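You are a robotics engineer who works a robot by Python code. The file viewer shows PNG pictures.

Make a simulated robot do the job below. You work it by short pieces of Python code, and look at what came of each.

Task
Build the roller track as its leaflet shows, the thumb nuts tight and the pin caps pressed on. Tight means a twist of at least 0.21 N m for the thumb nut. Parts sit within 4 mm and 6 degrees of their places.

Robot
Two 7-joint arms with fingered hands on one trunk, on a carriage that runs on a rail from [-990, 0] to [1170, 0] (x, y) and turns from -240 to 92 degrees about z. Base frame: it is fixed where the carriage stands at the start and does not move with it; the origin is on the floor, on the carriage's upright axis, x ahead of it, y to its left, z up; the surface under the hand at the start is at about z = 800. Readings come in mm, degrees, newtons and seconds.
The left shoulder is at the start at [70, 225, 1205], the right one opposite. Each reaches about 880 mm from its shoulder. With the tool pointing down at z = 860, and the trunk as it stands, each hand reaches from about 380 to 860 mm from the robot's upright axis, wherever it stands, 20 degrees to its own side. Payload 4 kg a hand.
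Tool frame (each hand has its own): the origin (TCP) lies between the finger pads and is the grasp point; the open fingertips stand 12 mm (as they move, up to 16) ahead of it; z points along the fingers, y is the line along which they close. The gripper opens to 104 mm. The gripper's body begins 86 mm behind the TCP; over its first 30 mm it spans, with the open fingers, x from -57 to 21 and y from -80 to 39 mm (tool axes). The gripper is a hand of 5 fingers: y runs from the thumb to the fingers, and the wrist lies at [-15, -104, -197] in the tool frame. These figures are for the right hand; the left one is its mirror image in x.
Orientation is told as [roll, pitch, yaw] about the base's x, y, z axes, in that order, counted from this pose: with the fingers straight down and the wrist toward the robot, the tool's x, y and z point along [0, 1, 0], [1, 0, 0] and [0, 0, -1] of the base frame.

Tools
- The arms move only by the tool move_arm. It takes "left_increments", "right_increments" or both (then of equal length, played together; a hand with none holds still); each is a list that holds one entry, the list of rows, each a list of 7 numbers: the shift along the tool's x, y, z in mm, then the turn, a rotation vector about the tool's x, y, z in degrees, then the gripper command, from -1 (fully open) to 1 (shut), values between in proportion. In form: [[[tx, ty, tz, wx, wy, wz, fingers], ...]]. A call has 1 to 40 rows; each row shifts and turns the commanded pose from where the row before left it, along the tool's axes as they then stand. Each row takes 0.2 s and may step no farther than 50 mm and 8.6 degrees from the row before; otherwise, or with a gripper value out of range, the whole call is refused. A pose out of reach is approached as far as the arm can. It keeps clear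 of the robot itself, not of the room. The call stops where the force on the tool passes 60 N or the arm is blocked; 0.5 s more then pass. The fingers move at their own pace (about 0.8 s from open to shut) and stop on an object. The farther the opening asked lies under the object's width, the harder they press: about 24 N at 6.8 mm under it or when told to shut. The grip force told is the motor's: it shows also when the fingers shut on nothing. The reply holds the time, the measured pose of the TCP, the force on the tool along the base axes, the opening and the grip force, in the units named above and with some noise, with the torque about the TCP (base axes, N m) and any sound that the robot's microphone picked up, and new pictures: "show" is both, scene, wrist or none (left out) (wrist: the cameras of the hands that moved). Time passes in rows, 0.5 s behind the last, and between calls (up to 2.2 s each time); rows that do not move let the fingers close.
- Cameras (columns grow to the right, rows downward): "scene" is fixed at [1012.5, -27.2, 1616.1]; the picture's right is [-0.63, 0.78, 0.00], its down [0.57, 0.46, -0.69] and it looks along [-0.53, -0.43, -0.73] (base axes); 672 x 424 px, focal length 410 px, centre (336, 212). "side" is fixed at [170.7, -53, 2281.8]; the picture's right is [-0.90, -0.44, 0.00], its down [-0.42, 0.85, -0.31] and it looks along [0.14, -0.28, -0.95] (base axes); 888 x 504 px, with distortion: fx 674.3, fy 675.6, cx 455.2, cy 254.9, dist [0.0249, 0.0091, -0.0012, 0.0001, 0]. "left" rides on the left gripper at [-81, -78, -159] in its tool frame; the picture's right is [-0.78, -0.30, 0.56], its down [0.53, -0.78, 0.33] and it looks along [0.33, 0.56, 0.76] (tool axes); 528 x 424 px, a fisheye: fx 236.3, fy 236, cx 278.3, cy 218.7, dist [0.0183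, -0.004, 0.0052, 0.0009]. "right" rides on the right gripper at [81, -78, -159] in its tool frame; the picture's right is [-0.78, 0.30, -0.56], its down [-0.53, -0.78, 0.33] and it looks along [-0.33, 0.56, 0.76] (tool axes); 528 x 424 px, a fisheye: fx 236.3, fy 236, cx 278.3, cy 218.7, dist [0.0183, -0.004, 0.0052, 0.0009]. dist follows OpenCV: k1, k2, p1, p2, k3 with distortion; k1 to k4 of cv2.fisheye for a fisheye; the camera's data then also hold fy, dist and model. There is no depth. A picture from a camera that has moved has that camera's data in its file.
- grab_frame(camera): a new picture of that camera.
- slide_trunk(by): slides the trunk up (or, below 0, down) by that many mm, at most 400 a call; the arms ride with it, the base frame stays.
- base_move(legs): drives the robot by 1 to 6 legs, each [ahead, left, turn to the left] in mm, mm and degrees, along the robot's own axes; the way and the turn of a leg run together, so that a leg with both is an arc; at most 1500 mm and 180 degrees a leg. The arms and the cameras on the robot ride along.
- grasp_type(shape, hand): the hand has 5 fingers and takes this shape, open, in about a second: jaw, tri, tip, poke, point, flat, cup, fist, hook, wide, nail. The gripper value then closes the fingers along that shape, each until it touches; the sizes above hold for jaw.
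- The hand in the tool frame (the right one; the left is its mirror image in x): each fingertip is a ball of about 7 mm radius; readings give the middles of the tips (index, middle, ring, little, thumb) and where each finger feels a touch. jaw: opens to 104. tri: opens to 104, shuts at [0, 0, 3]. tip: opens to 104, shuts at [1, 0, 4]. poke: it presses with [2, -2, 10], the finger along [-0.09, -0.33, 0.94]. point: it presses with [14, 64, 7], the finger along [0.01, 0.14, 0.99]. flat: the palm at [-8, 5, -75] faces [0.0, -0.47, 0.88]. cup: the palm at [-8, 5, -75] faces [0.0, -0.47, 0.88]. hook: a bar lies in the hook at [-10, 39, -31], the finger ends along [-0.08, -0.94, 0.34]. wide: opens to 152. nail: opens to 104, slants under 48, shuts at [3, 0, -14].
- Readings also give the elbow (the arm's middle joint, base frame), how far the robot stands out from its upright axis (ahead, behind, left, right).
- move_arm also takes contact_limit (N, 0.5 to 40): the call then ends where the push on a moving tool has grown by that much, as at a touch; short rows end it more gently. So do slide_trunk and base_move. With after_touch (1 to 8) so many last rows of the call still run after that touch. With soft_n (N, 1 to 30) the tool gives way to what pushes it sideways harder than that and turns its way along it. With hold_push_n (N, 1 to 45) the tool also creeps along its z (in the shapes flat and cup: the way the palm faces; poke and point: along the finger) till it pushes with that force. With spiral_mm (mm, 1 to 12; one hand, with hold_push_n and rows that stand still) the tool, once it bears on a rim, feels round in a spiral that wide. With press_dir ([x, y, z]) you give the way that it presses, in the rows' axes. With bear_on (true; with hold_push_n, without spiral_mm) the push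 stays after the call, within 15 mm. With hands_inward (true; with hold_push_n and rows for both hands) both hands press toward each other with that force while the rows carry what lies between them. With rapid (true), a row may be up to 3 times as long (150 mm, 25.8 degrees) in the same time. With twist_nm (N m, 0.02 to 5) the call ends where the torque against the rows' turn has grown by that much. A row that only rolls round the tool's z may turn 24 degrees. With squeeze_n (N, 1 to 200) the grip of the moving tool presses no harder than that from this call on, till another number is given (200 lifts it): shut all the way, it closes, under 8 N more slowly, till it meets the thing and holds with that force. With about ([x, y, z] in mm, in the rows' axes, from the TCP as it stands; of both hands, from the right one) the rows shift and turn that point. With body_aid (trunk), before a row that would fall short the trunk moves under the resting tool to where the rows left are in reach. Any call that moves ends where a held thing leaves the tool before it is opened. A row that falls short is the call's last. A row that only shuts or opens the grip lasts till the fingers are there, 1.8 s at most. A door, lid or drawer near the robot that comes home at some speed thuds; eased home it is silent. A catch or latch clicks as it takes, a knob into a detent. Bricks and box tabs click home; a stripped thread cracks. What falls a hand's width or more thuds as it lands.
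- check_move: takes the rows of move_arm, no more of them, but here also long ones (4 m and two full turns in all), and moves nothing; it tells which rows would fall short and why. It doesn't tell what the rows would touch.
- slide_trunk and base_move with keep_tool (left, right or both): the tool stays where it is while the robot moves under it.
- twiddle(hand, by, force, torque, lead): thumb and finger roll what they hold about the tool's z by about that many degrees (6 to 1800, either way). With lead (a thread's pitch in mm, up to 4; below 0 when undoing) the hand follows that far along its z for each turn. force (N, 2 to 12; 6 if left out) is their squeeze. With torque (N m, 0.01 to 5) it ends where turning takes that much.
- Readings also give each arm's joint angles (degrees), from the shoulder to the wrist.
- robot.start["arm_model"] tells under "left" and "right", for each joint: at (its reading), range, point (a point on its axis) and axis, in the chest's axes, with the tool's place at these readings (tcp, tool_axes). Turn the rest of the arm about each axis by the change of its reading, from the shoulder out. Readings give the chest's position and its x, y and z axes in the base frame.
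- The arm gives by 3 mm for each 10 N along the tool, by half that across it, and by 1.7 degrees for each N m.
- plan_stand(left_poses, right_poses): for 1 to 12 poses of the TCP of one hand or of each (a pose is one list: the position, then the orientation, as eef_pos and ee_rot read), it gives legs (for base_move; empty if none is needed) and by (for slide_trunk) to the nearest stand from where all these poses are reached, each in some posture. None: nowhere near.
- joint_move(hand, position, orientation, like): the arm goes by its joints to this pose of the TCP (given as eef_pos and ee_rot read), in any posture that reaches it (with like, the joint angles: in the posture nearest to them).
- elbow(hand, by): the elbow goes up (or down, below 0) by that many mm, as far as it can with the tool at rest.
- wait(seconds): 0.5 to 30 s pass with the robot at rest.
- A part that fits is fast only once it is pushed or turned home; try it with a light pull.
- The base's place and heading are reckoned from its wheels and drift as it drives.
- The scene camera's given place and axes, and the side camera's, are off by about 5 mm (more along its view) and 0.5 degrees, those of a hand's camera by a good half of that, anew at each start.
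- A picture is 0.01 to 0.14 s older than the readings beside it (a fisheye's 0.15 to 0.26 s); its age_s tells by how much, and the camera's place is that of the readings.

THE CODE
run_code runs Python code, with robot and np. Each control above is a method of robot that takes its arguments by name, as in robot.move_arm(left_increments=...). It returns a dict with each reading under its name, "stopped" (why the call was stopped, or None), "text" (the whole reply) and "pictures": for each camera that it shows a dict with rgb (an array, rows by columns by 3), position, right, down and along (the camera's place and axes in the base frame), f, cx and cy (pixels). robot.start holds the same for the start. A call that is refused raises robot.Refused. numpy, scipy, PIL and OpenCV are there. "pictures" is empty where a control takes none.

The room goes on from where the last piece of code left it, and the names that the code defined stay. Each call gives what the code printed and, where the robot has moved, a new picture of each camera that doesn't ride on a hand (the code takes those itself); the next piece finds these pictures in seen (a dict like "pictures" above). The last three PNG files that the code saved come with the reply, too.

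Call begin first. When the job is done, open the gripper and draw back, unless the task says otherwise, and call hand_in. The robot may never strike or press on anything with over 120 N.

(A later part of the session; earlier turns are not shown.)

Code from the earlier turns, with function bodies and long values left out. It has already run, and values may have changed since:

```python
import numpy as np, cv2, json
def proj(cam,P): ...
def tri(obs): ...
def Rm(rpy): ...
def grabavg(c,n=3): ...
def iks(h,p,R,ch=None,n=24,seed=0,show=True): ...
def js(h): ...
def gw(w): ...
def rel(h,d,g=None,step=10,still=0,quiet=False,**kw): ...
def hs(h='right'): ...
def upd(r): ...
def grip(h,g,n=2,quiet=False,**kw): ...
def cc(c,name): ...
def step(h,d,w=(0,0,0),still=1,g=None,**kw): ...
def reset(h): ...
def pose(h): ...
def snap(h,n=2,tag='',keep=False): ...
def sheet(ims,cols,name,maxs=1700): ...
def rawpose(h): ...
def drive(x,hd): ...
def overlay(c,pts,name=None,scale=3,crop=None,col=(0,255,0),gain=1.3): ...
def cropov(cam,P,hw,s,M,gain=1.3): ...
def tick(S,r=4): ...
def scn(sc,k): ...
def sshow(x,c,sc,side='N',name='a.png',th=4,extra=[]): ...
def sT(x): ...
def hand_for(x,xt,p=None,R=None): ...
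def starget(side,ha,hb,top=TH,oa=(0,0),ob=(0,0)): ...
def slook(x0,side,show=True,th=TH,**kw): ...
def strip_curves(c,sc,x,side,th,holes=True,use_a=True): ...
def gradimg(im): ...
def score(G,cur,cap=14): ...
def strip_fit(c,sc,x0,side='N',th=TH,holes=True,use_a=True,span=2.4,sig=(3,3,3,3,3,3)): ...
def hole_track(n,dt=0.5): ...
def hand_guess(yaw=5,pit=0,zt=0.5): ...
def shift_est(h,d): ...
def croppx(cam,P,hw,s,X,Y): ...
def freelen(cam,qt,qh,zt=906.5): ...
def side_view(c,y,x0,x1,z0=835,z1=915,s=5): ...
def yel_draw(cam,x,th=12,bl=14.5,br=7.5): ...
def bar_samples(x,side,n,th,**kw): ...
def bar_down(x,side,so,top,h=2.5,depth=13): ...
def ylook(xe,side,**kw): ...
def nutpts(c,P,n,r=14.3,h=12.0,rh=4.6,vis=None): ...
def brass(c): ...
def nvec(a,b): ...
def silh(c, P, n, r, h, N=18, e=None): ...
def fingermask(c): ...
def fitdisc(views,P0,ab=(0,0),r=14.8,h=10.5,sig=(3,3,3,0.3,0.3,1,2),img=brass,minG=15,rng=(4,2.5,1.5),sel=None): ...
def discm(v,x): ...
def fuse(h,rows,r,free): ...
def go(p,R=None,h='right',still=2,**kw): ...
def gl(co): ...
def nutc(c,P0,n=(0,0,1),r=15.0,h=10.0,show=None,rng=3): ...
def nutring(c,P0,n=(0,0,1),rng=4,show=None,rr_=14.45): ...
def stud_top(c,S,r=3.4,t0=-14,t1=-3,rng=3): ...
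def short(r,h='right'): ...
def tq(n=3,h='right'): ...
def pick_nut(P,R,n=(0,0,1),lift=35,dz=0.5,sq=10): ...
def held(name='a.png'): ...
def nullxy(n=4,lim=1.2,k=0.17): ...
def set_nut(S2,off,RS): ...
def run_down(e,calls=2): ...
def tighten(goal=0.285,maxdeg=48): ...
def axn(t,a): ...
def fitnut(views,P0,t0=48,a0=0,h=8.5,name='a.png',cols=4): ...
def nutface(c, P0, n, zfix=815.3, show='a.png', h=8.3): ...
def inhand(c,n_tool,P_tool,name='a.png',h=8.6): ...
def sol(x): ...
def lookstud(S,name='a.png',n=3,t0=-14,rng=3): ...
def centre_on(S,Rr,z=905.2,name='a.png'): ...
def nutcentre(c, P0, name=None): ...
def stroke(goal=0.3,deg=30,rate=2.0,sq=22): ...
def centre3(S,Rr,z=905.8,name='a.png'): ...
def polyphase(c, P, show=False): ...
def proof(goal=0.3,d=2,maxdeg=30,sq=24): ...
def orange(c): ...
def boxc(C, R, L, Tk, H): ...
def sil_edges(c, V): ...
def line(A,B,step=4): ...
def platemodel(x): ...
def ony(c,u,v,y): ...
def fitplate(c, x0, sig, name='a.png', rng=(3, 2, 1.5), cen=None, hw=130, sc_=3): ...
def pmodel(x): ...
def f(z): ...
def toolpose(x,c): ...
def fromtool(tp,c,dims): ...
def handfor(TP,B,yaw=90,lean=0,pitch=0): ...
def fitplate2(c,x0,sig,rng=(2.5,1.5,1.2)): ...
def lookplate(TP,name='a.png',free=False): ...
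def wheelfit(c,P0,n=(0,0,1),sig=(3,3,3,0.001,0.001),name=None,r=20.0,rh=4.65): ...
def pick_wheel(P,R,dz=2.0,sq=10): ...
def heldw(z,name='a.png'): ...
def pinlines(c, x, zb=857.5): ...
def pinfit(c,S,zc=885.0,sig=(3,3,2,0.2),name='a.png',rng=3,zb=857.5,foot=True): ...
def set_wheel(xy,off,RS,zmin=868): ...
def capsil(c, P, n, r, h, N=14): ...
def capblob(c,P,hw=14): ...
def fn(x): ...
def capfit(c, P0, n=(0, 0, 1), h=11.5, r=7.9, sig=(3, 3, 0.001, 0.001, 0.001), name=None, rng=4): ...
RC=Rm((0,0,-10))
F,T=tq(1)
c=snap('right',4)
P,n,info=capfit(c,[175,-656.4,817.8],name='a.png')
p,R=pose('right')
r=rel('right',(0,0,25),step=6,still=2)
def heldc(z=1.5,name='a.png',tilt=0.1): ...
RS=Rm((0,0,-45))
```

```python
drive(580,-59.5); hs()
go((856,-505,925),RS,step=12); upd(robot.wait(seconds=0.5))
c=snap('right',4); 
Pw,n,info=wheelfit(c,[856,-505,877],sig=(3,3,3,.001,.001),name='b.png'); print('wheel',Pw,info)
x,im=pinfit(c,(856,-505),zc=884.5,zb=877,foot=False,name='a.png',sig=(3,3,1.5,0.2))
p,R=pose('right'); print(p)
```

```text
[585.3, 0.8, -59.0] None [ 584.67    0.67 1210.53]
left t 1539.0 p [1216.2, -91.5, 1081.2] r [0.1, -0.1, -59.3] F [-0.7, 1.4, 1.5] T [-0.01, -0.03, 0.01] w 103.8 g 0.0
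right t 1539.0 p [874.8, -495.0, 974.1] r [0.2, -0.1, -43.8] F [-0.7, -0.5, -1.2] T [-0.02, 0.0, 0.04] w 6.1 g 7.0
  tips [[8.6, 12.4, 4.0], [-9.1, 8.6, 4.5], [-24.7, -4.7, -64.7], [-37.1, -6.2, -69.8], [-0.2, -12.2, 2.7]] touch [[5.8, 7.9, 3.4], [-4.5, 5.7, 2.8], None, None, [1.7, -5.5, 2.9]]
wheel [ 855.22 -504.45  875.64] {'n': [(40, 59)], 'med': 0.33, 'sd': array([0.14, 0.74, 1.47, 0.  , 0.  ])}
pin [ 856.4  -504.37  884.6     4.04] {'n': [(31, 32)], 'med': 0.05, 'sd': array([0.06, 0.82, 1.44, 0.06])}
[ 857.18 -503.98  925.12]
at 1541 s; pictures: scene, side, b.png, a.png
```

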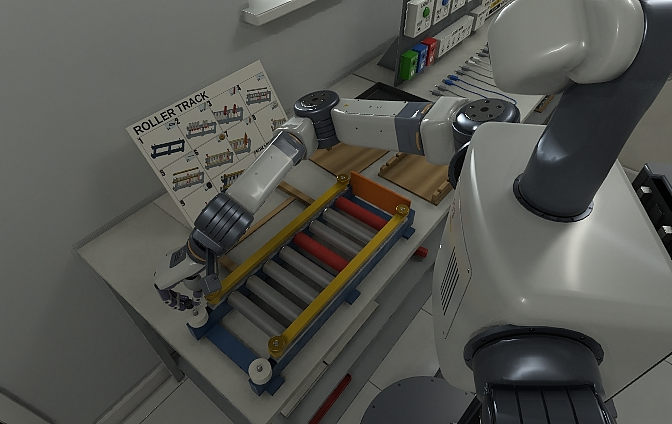

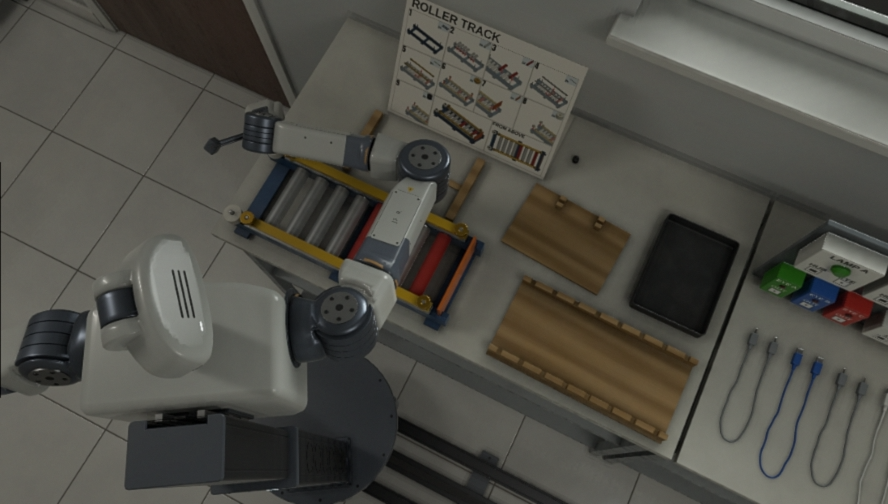

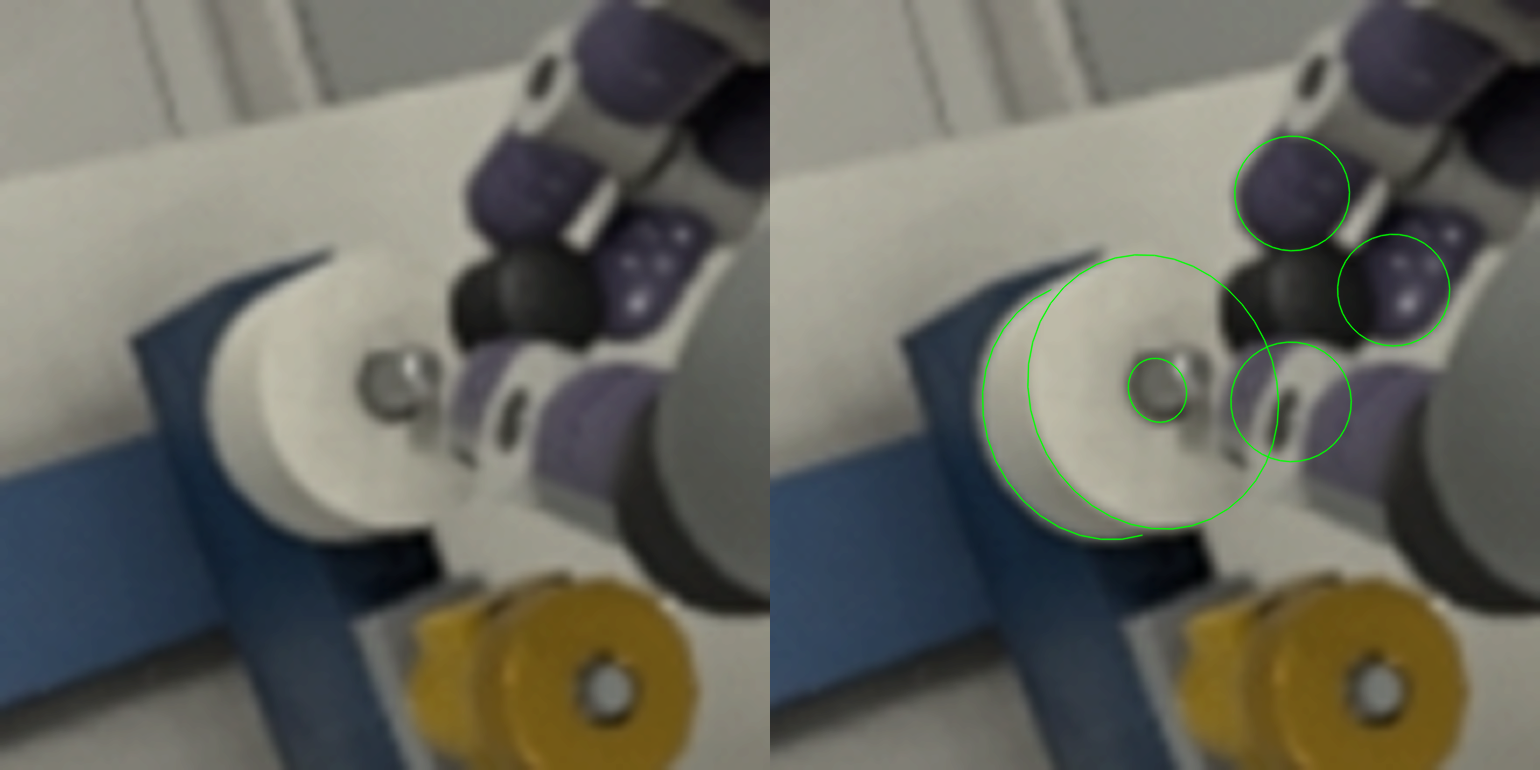

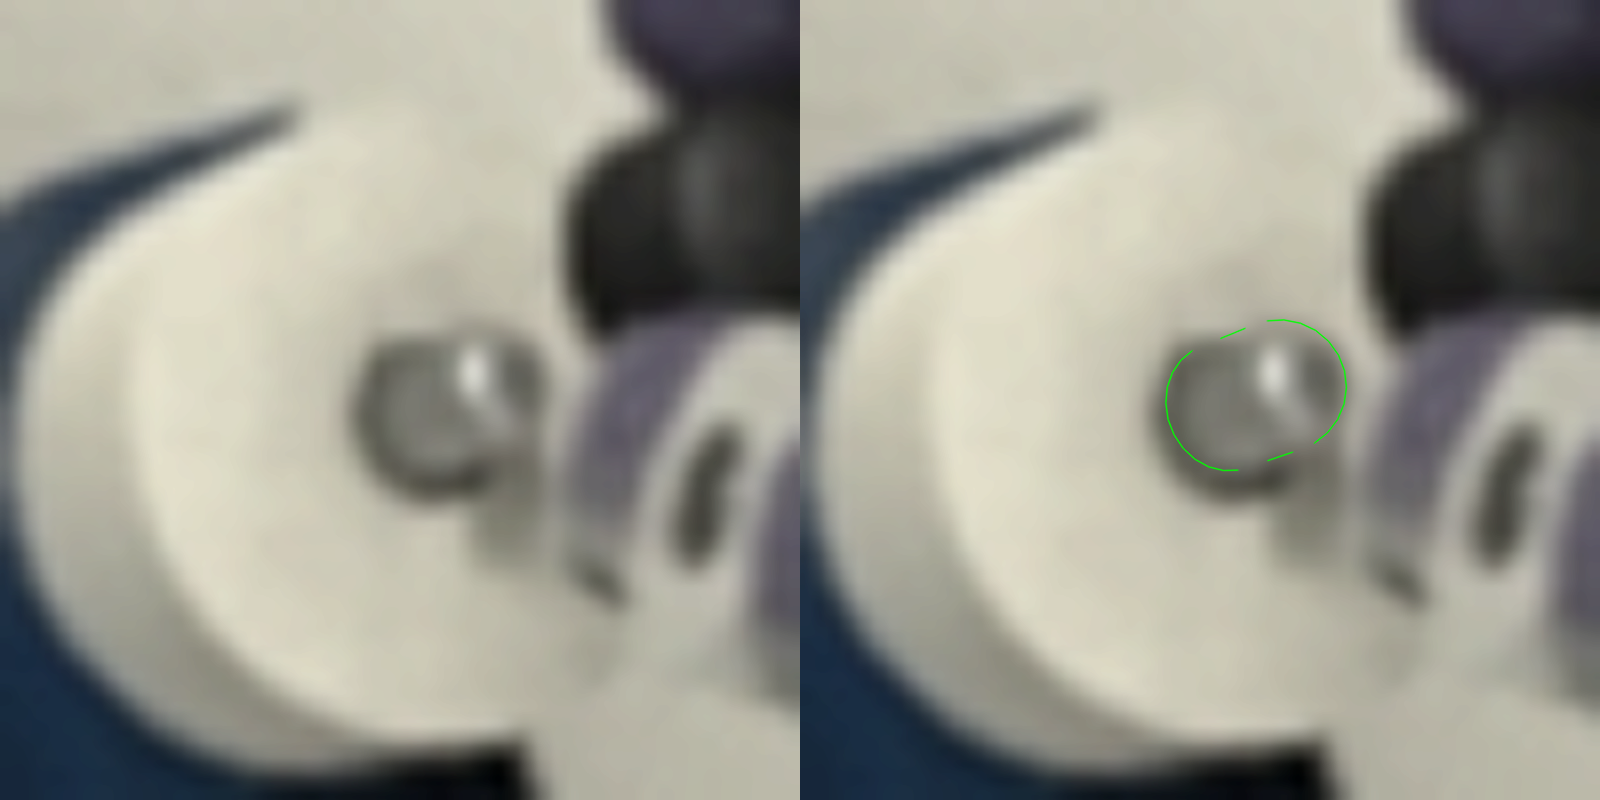

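```python
def pinviews(S,yaws=(-45,-15,-75),z=928):
    V=[]
    for yw in yaws:
        Rr=Rm((0,0,yw)); T=np.array([S[0],S[1],z])-Rr@np.array([3,3,0])
        go(T,Rr,step=12); upd(robot.wait(seconds=0.5)); V.append(snap('right',4)); js('right')
    return V
def pinmulti(V,S,name='a.png'):
    X=[pinfit(c,S,zc=884.5,zb=877,foot=False,name=None,sig=(3,3,0.001,0.2))[0] for c in V]
    obs=[(c,*proj(c,x[:3])) for c,x in zip(V,X)]
    P,res=tri(obs); print('tri',P,res)
    sheet([cropov(c,[x[0],x[1],880],20,14,pinlines(c,x,877),gain=1.8) for c,x in zip(V,X)],len(V),name)
    return P,X
for yw in(-15,-75): print(yw,iks('right',np.array([856,-505,928.]),Rm((0,0,yw))))
```

```text
mg 45 [ 62.  31. -68.  99.  56. -65.  19.] elbow [ 434. -489. 1076.]
  mg 27 [  92.   32. -108.   99. -112.   41. -145.] elbow [ 445. -517. 1217.]
-15 [(np.float64(44.607264330154194), array([ 62.09,  30.87, -67.58,  99.39,  55.75, -65.11,  19.34]), array([ 434.48, -489.38, 1075.5 ])), (np.float64(27.366069865590674), array([  92.48,   31.97, -107.73,   99.39, -111.89,   40.74, -144.63]), array([ 444.77, -516.66, 1216.65]))]
  mg 36 [  96.   18. -111.  100. -126.   78.  -72.] elbow [ 528. -502. 1235.]
  mg 26 [ 82.  21. -94. 100.  44. -89.  98.] elbow [ 511. -504. 1161.]
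  mg 9 [  28.  -14.  -24.  100.  154.  101. -148.] elbow [ 598. -275.  930.]
  mg 8 [  41.    5.  -44.  100.    1. -107.   57.] elbow [ 538. -386.  964.]
-75 [(np.float64(35.7483985064987), array([  95.61,   17.58, -111.25,   99.87, -125.51,   78.07,  -72.27]), array([ 528.05, -501.98, 1234.85])), (np.float64(26.058737814361976), array([ 81.66,  20.59, -94.45,  99.87,  44.24, -88.94,  98.39]), array([ 510.62, -504.01, 1161.11])), (np.float64(8.618397440893315), array([  28.1 ,  -14.38,  -23.93,   99.89,  154.43,  101.29, -148.24]), array([ 598.12, -274.65,  929.62])), (np.float64(8.237115746682846), array([  41.27,    5.11,  -44.41,   99.85,    0.52, -106.76,   56.79]), array([ 538.35, -386.09,  963.72]))]
at 1541 s; pictures: none, as the robot has not moved
```

```python
V=pinviews((856.4,-504.4),yaws=(-15,-70,-45))
PF,X=pinmulti(V,(856.4,-504.4))
eb=heldc(name='b.png',tilt=0.04)
```

```text
right q [75.4, 34.1, -85.2, 99.7, 61.5, -54.8, 26.6] elbow [426.5, -509.0, 1137.9]
right q [72.1, 22.4, -83.3, 102.0, 36.7, -92.0, 87.8] elbow [496.1, -497.8, 1113.8]
right q [73.6, 29.3, -84.5, 104.2, 42.4, -73.5, 64.7] elbow [455.4, -504.8, 1125.4]
pin [ 857.25 -501.21  884.5     3.99] {'n': [(28, 32)], 'med': 0.04, 'sd': array([0.16, 0.21, 0.  , 0.05])}
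pin [ 857.07 -504.42  884.5     3.97] {'n': [(31, 32)], 'med': 0.11, 'sd': array([0.1 , 0.17, 0.  , 0.07])}
pin [ 857.86 -504.39  884.5     3.89] {'n': [(30, 32)], 'med': 0.09, 'sd': array([0.08, 0.17, 0.  , 0.08])}
tri [ 857.4  -502.38  886.36] [1.9, 1.0, 0.9]
cap top in tool [1.5  0.95 1.54] bottom [ 1.17  0.98 13.04] tilt [ 1.65 -0.15] [(28, 36)] 0.14
at 1548 s; pictures: scene, side, a.png, b.png
```

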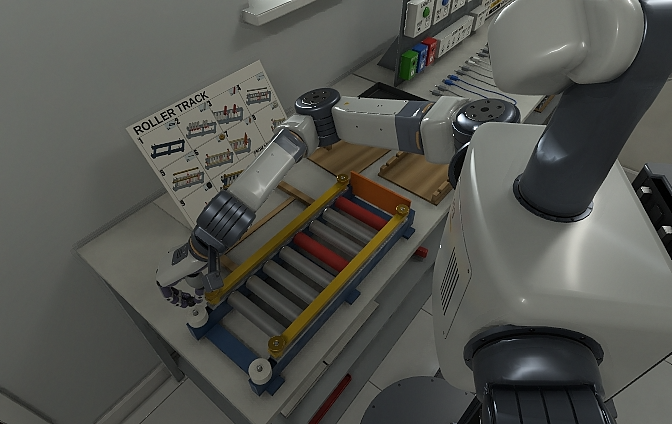

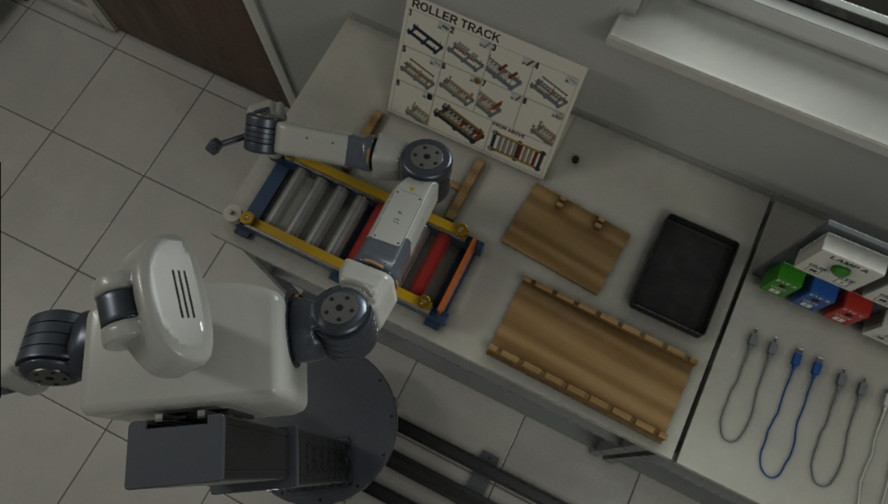

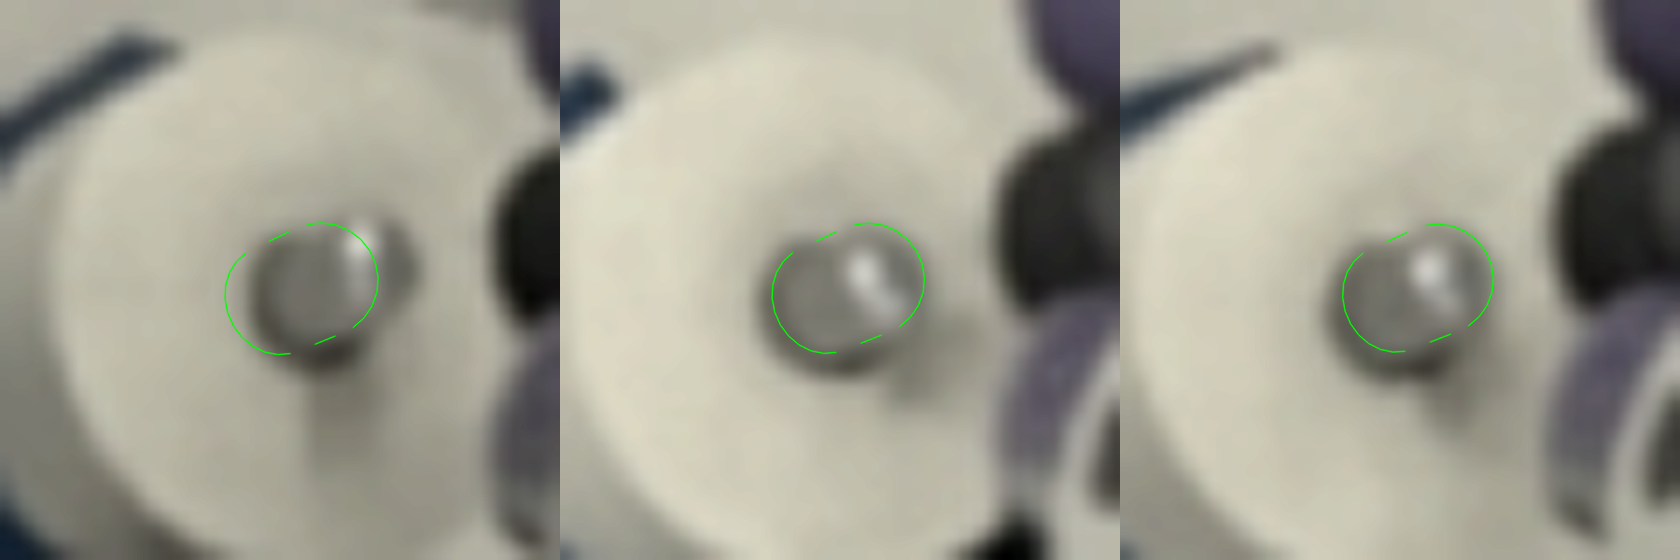

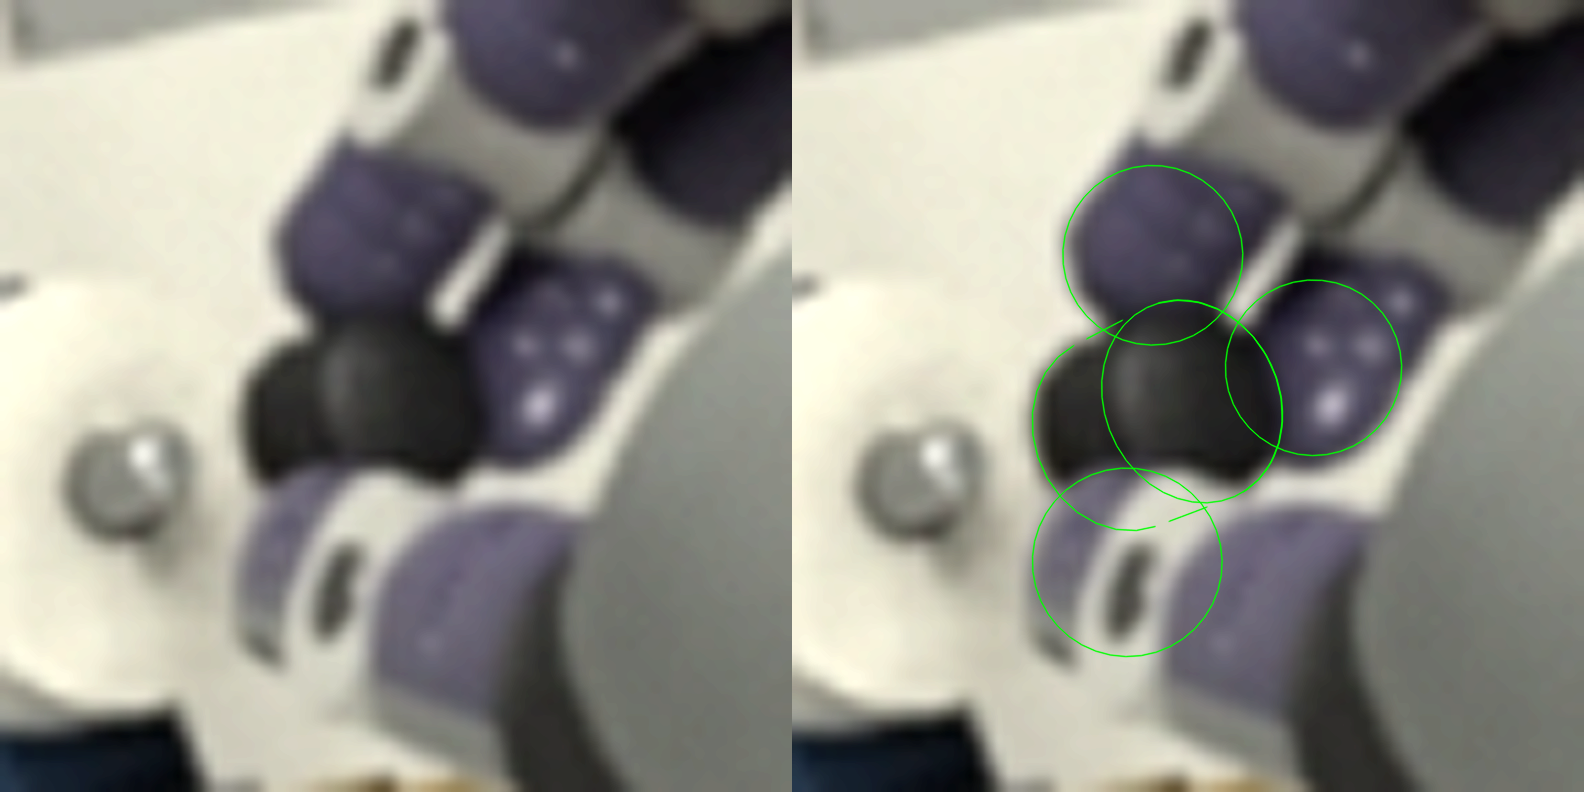

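```python
S=np.array([857.4,-504.3,0]); off=np.array([1.0,0.8,0])
T=S-RS@off
go((T[0],T[1],918),RS,step=6); upd(robot.wait(seconds=0.5))
c=snap('right',4); x,im=pinfit(c,S,zc=884.5,zb=877,foot=False,name='b.png',sig=(3,3,0.001,0.2),rng=1.5); p,R=pose('right'); print('pin in tool',R.T@(x[:3]-p),p)
Pw,n,info=wheelfit(c,[856.5,-504.5,876.5],sig=(3,3,3,.001,.001),name='a.png'); print('wheel',Pw,info)
```

```text
pin [ 857.7  -500.67  884.5     4.17] {'n': [(31, 32)], 'med': 0.08, 'sd': array([0.06, 0.2 , 0.  , 0.06])}
pin in tool [ 3.92 -1.53 33.53] [ 856.03 -504.49  918.04]
wheel [ 856.12 -502.88  878.41] {'n': [(39, 59)], 'med': 0.24, 'sd': array([0.12, 0.57, 1.04, 0.  , 0.  ])}
at 1549 s; pictures: scene, side, b.png, a.png
```

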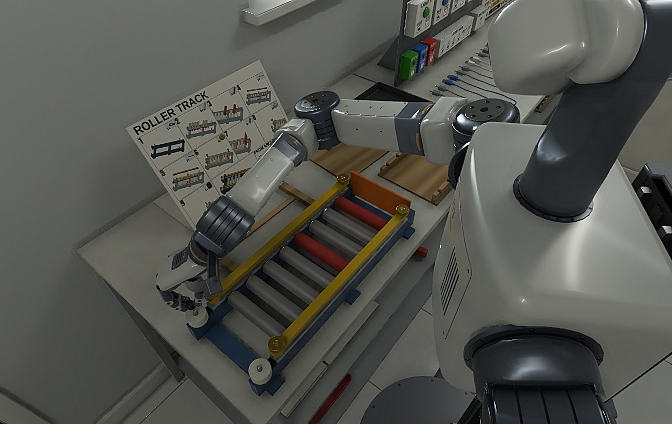

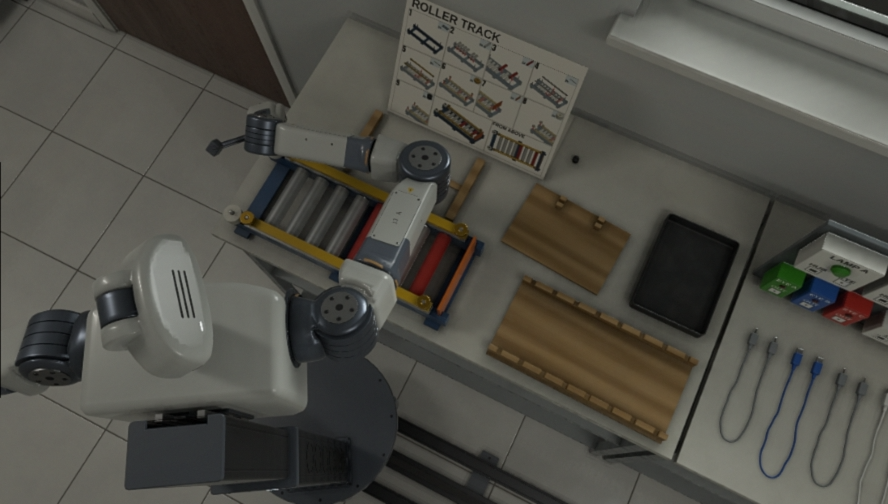

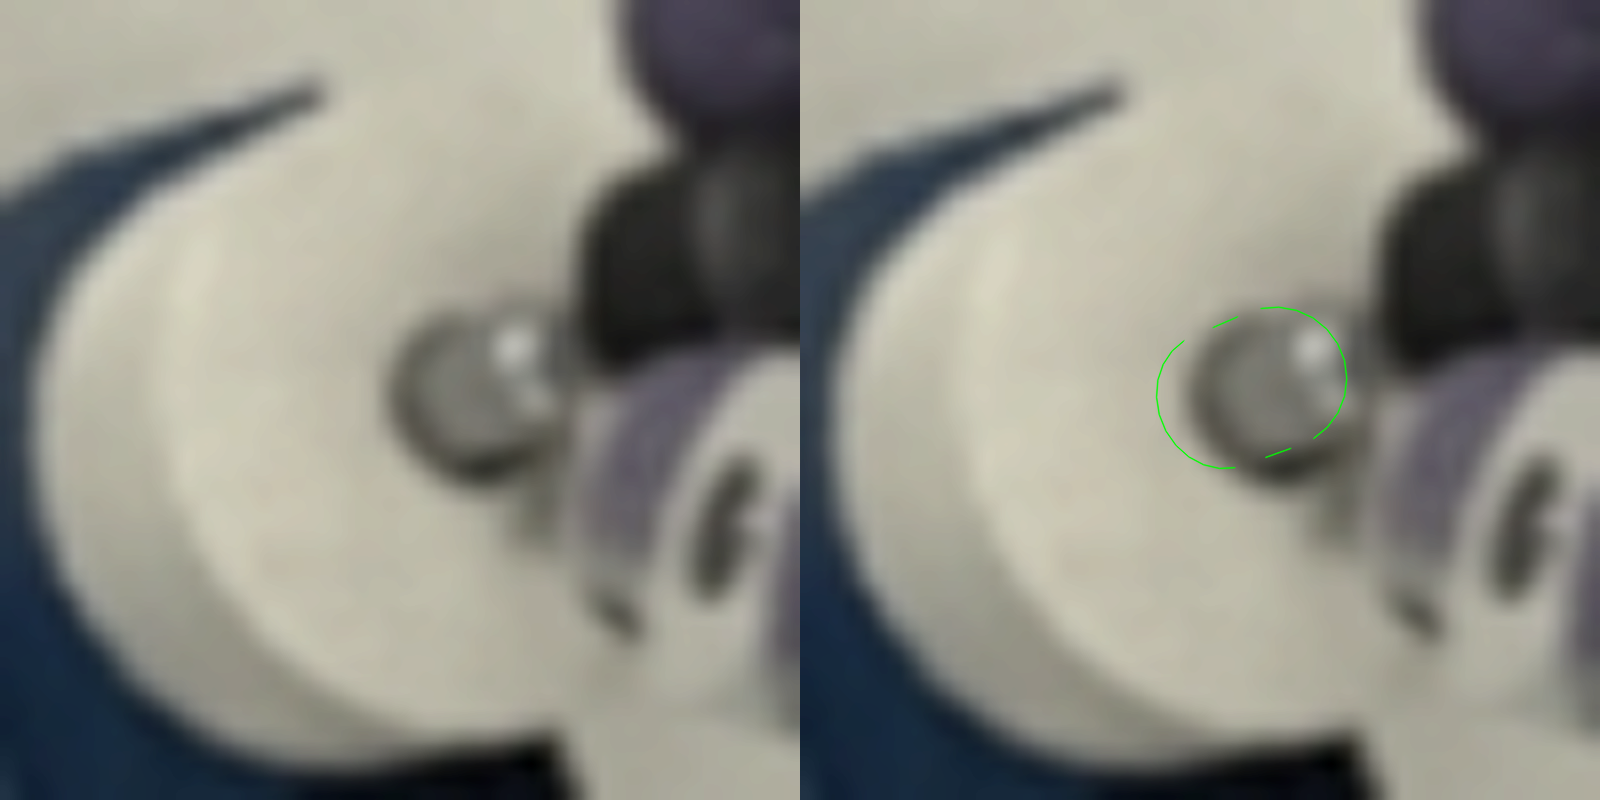

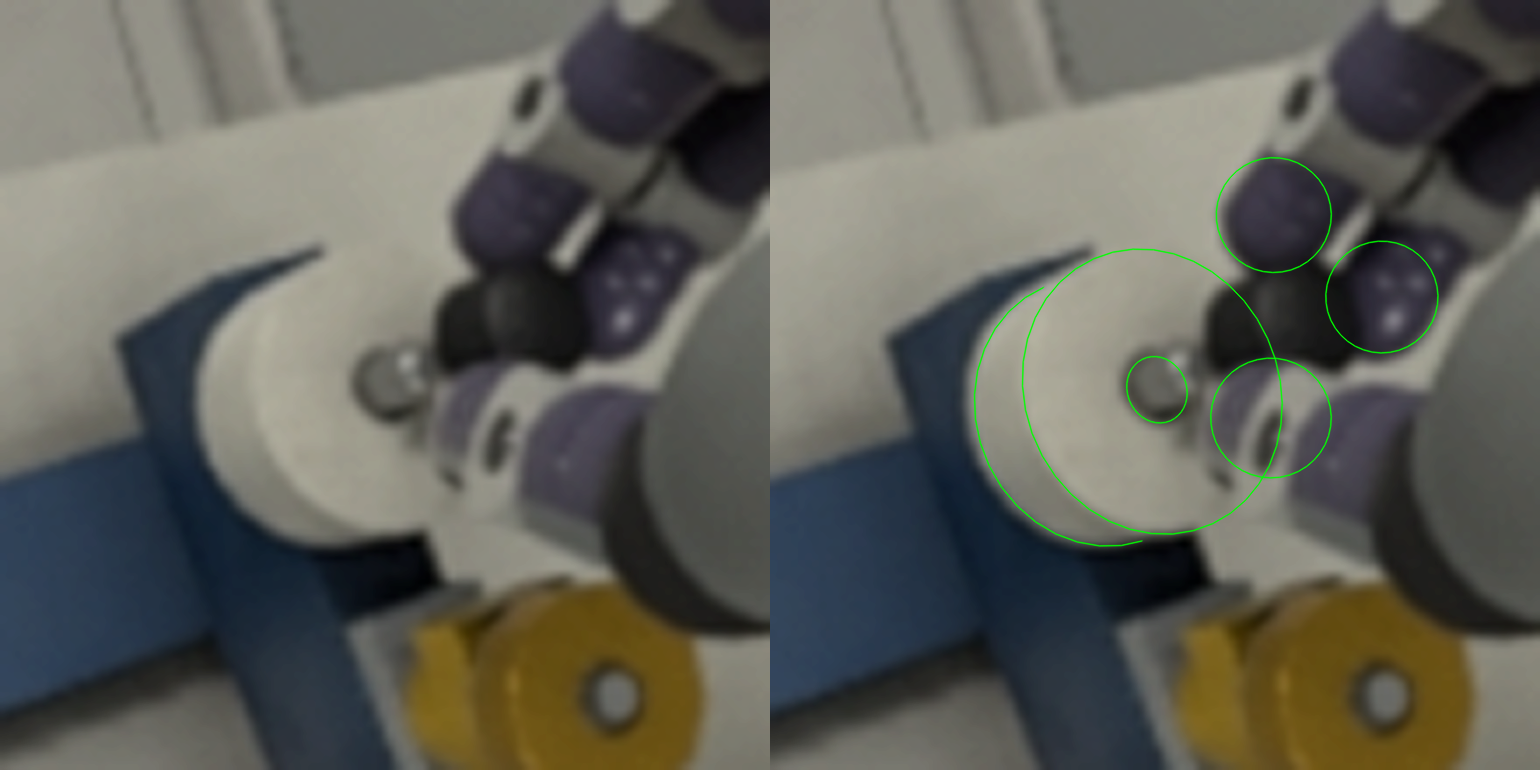

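```python
step('right',(0.2,0.5,0),still=1)
rel('right',(0,0,-11),step=4,contact_limit=2,quiet=True)
z=pose('right')[0][2]
r=rel('right',(0,0,890-z),step=1.0,contact_limit=2,quiet=True); print(r.get('stopped')); F,Tq=tq(2); print(pose('right')[0],F); hs(); print(r['text'][-600:])
eb=heldc(tilt=0.1)
```

```text
stopped in row 16 (right hand): the force on the tool changed by as much as was asked; the commanded pose now lies on the row's line, as far along as the tool got
[ 855.09 -504.13  892.63] [ 0.16 -0.07  0.94]
  tips [[9.1, 12.0, 4.0], [-8.7, 9.2, 4.0], [-26.3, -3.6, -65.1], [-37.1, -6.2, -69.8], [-0.6, -12.0, 2.7]] touch [[5.4, 7.2, 2.6], [-4.1, 7.1, 4.0], None, None, [1.1, -5.9, 3.7]]
1.7, -6.0, 3.3]]
right_joint angles: [70.7, 28.6, -86.6, 101.9, 38.8, -70.4, 65.7]
right_elbow: [455.8, -502.6, 1110.1]
right joints allow a turn about the tool's z of: [130.0, -200.0]
trunk travel left (down, up): [-707.0, 233.0]
robot x, y, heading: [585.8, -0.1, -58.8]
stands out: [622.0, 1036.0, 753.0, 1604.0]
chest position: [587.0, 0.1, 1212.8]
chest axes: [[0.516, -0.8566, 0.0001], [0.8566, 0.516, 0.0], [-0.0001, 0.0001, 1.0]]
stopped in row 16 (right hand): the force on the tool changed by as much as was asked; the commanded pose now lies on the row's line, as far along as the tool got
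cap top in tool [1.29 1.78 1.39] bottom [ 2.01  1.23 12.86] tilt [-3.56  2.79] [(25, 36)] 0.12
at 1556 s; pictures: scene, side, a.png
```

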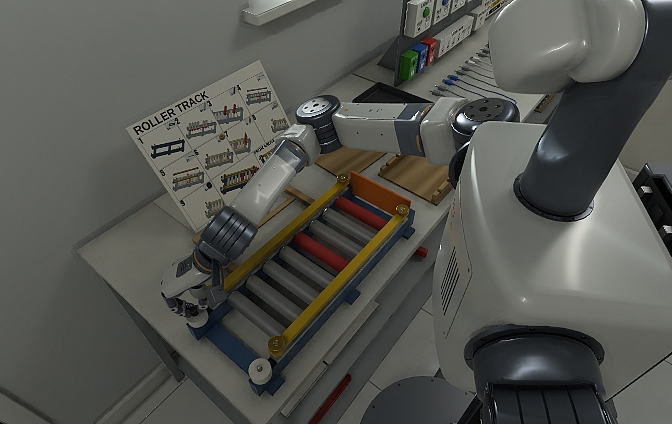

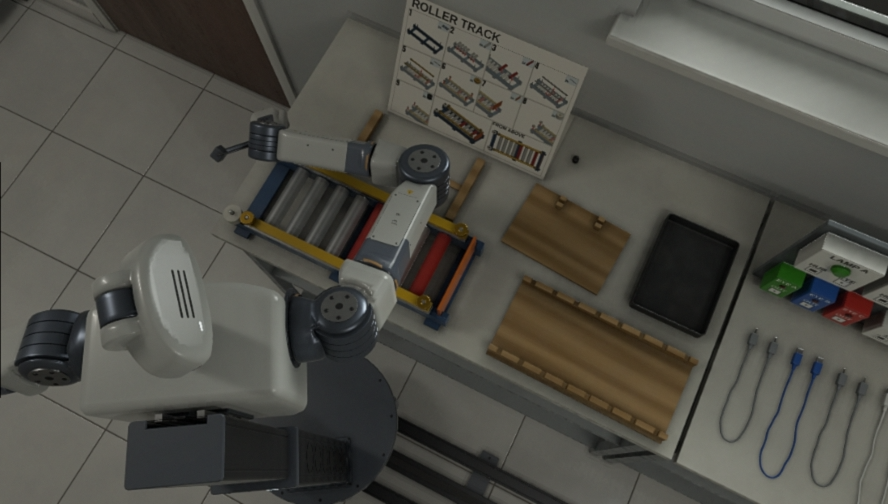

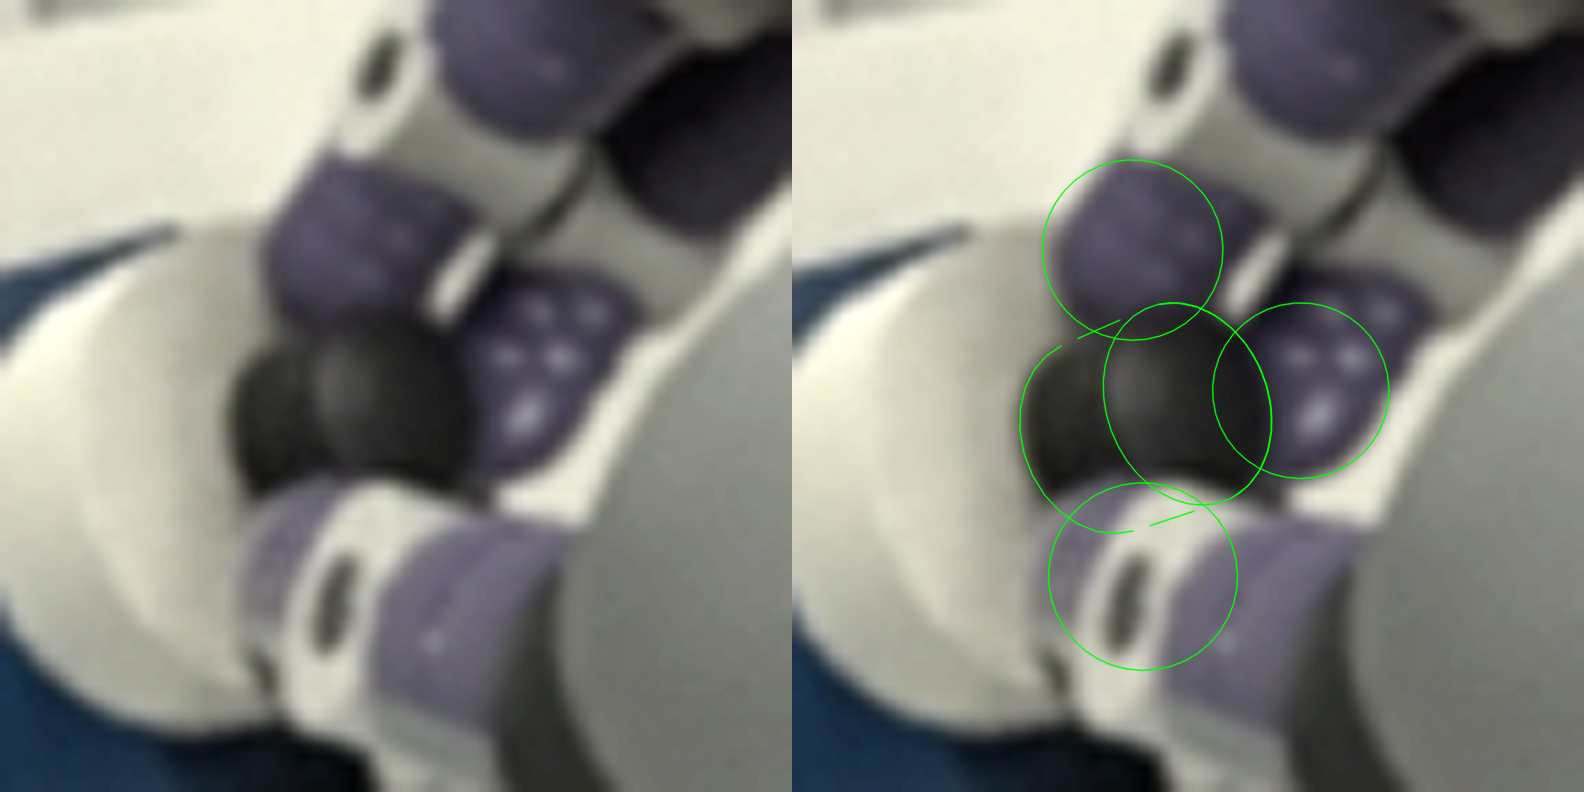

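```python
def snd(r):
    L=[l for l in r['text'].split('\n') if 'sound' in l.lower() or 'click' in l.lower() or 'hear' in l.lower() or 'microph' in l.lower()]
    return L
for i in range(4):
    r=step('right',(0,0,-0.8),still=2); F,Tq=tq(1); print(pose('right')[0],rawpose('right')[0] if callable(rawpose) else '',F,snd(r))
    if F[2]>7: break
hs()
```

```text
[ 855.09 -504.08  892.18] [ 855.09 -504.03  892.33] [-0.09 -0.25  1.27] []
[ 854.82 -504.23  891.94] [ 854.29 -504.43  893.13] [0.86 0.04 2.53] []
[ 854.71 -504.26  891.55] [ 854.39 -504.23  892.73] [-0.12 -0.06  3.47] []
[ 854.66 -504.23  891.13] [ 854.49 -504.03  892.53] [-0.14 -0.25  3.66] []
  tips [[9.1, 12.0, 4.0], [-7.4, 8.7, 4.0], [-26.3, -3.6, -65.1], [-37.1, -6.2, -69.8], [-0.1, -11.0, 2.8]] touch [[6.7, 8.2, 3.3], [-3.9, 6.6, 3.3], None, None, [1.6, -6.4, 1.7]]
at 1560 s; pictures: scene, side
```

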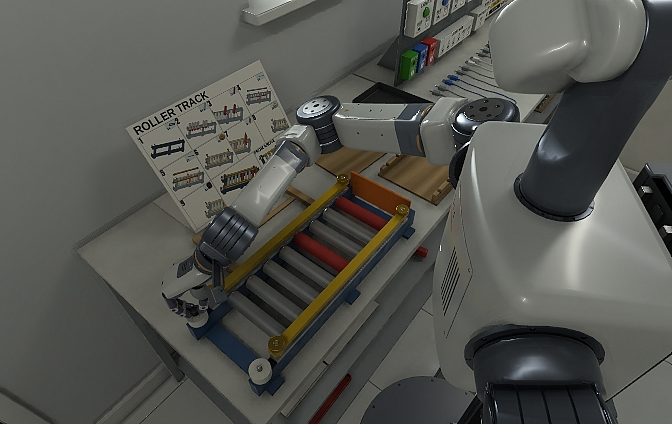

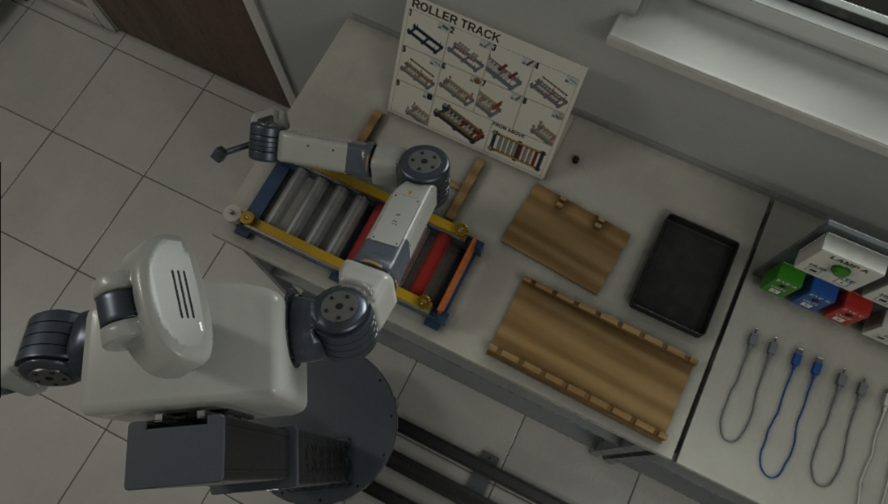

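```python
step('right',(0,0,1.0),still=1)
grip('right',gw(28),3); reset('right'); hs()
rel('right',(0,0,22),step=5,contact_limit=3,still=1)
c=snap('right',4); CAPF0=c
P,n,info=capfit(c,[857.3,-504,891.5],sig=(3,3,0.001,0.05,0.05),name='a.png'); print(P,n,info)
s0=cc(grabavg('scene',8),'scene'); SC0=s0
sheet([cropov(s0,[857,-504,885],24,16,[],gain=1.4),cropov(s0,[857,-325,885],24,16,[],gain=1.4)],2,'b.png')
```

```text
right t 1563.9 p [854.9, -505.8, 893.0] r [-0.3, 0.0, -45.0] F [0.1, 0.2, -0.1] T [-0.05, 0.02, 0.03] w 26.7 g 0.0
   heard snap
  tips [[8.8, 21.1, 3.7], [-7.6, 22.6, 3.7], [-24.7, -7.2, -55.3], [-35.5, -8.1, -62.3], [-0.6, -21.4, 3.4]] touch None
right t 1565.3 p [854.5, -504.7, 914.8] r [-0.3, 0.0, -45.0] F [0.6, 0.5, 0.0] T [0.02, -0.01, 0.03] w 26.7 g 0.1
[ 856.13 -504.67  891.5 ] [-0.   -0.02  1.  ] {'n': [(33, 36)], 'med': 0.06, 'sd': array([0.14, 0.23, 0.  , 0.02, 0.04])}
at 1565 s; pictures: scene, side, a.png, b.png
```

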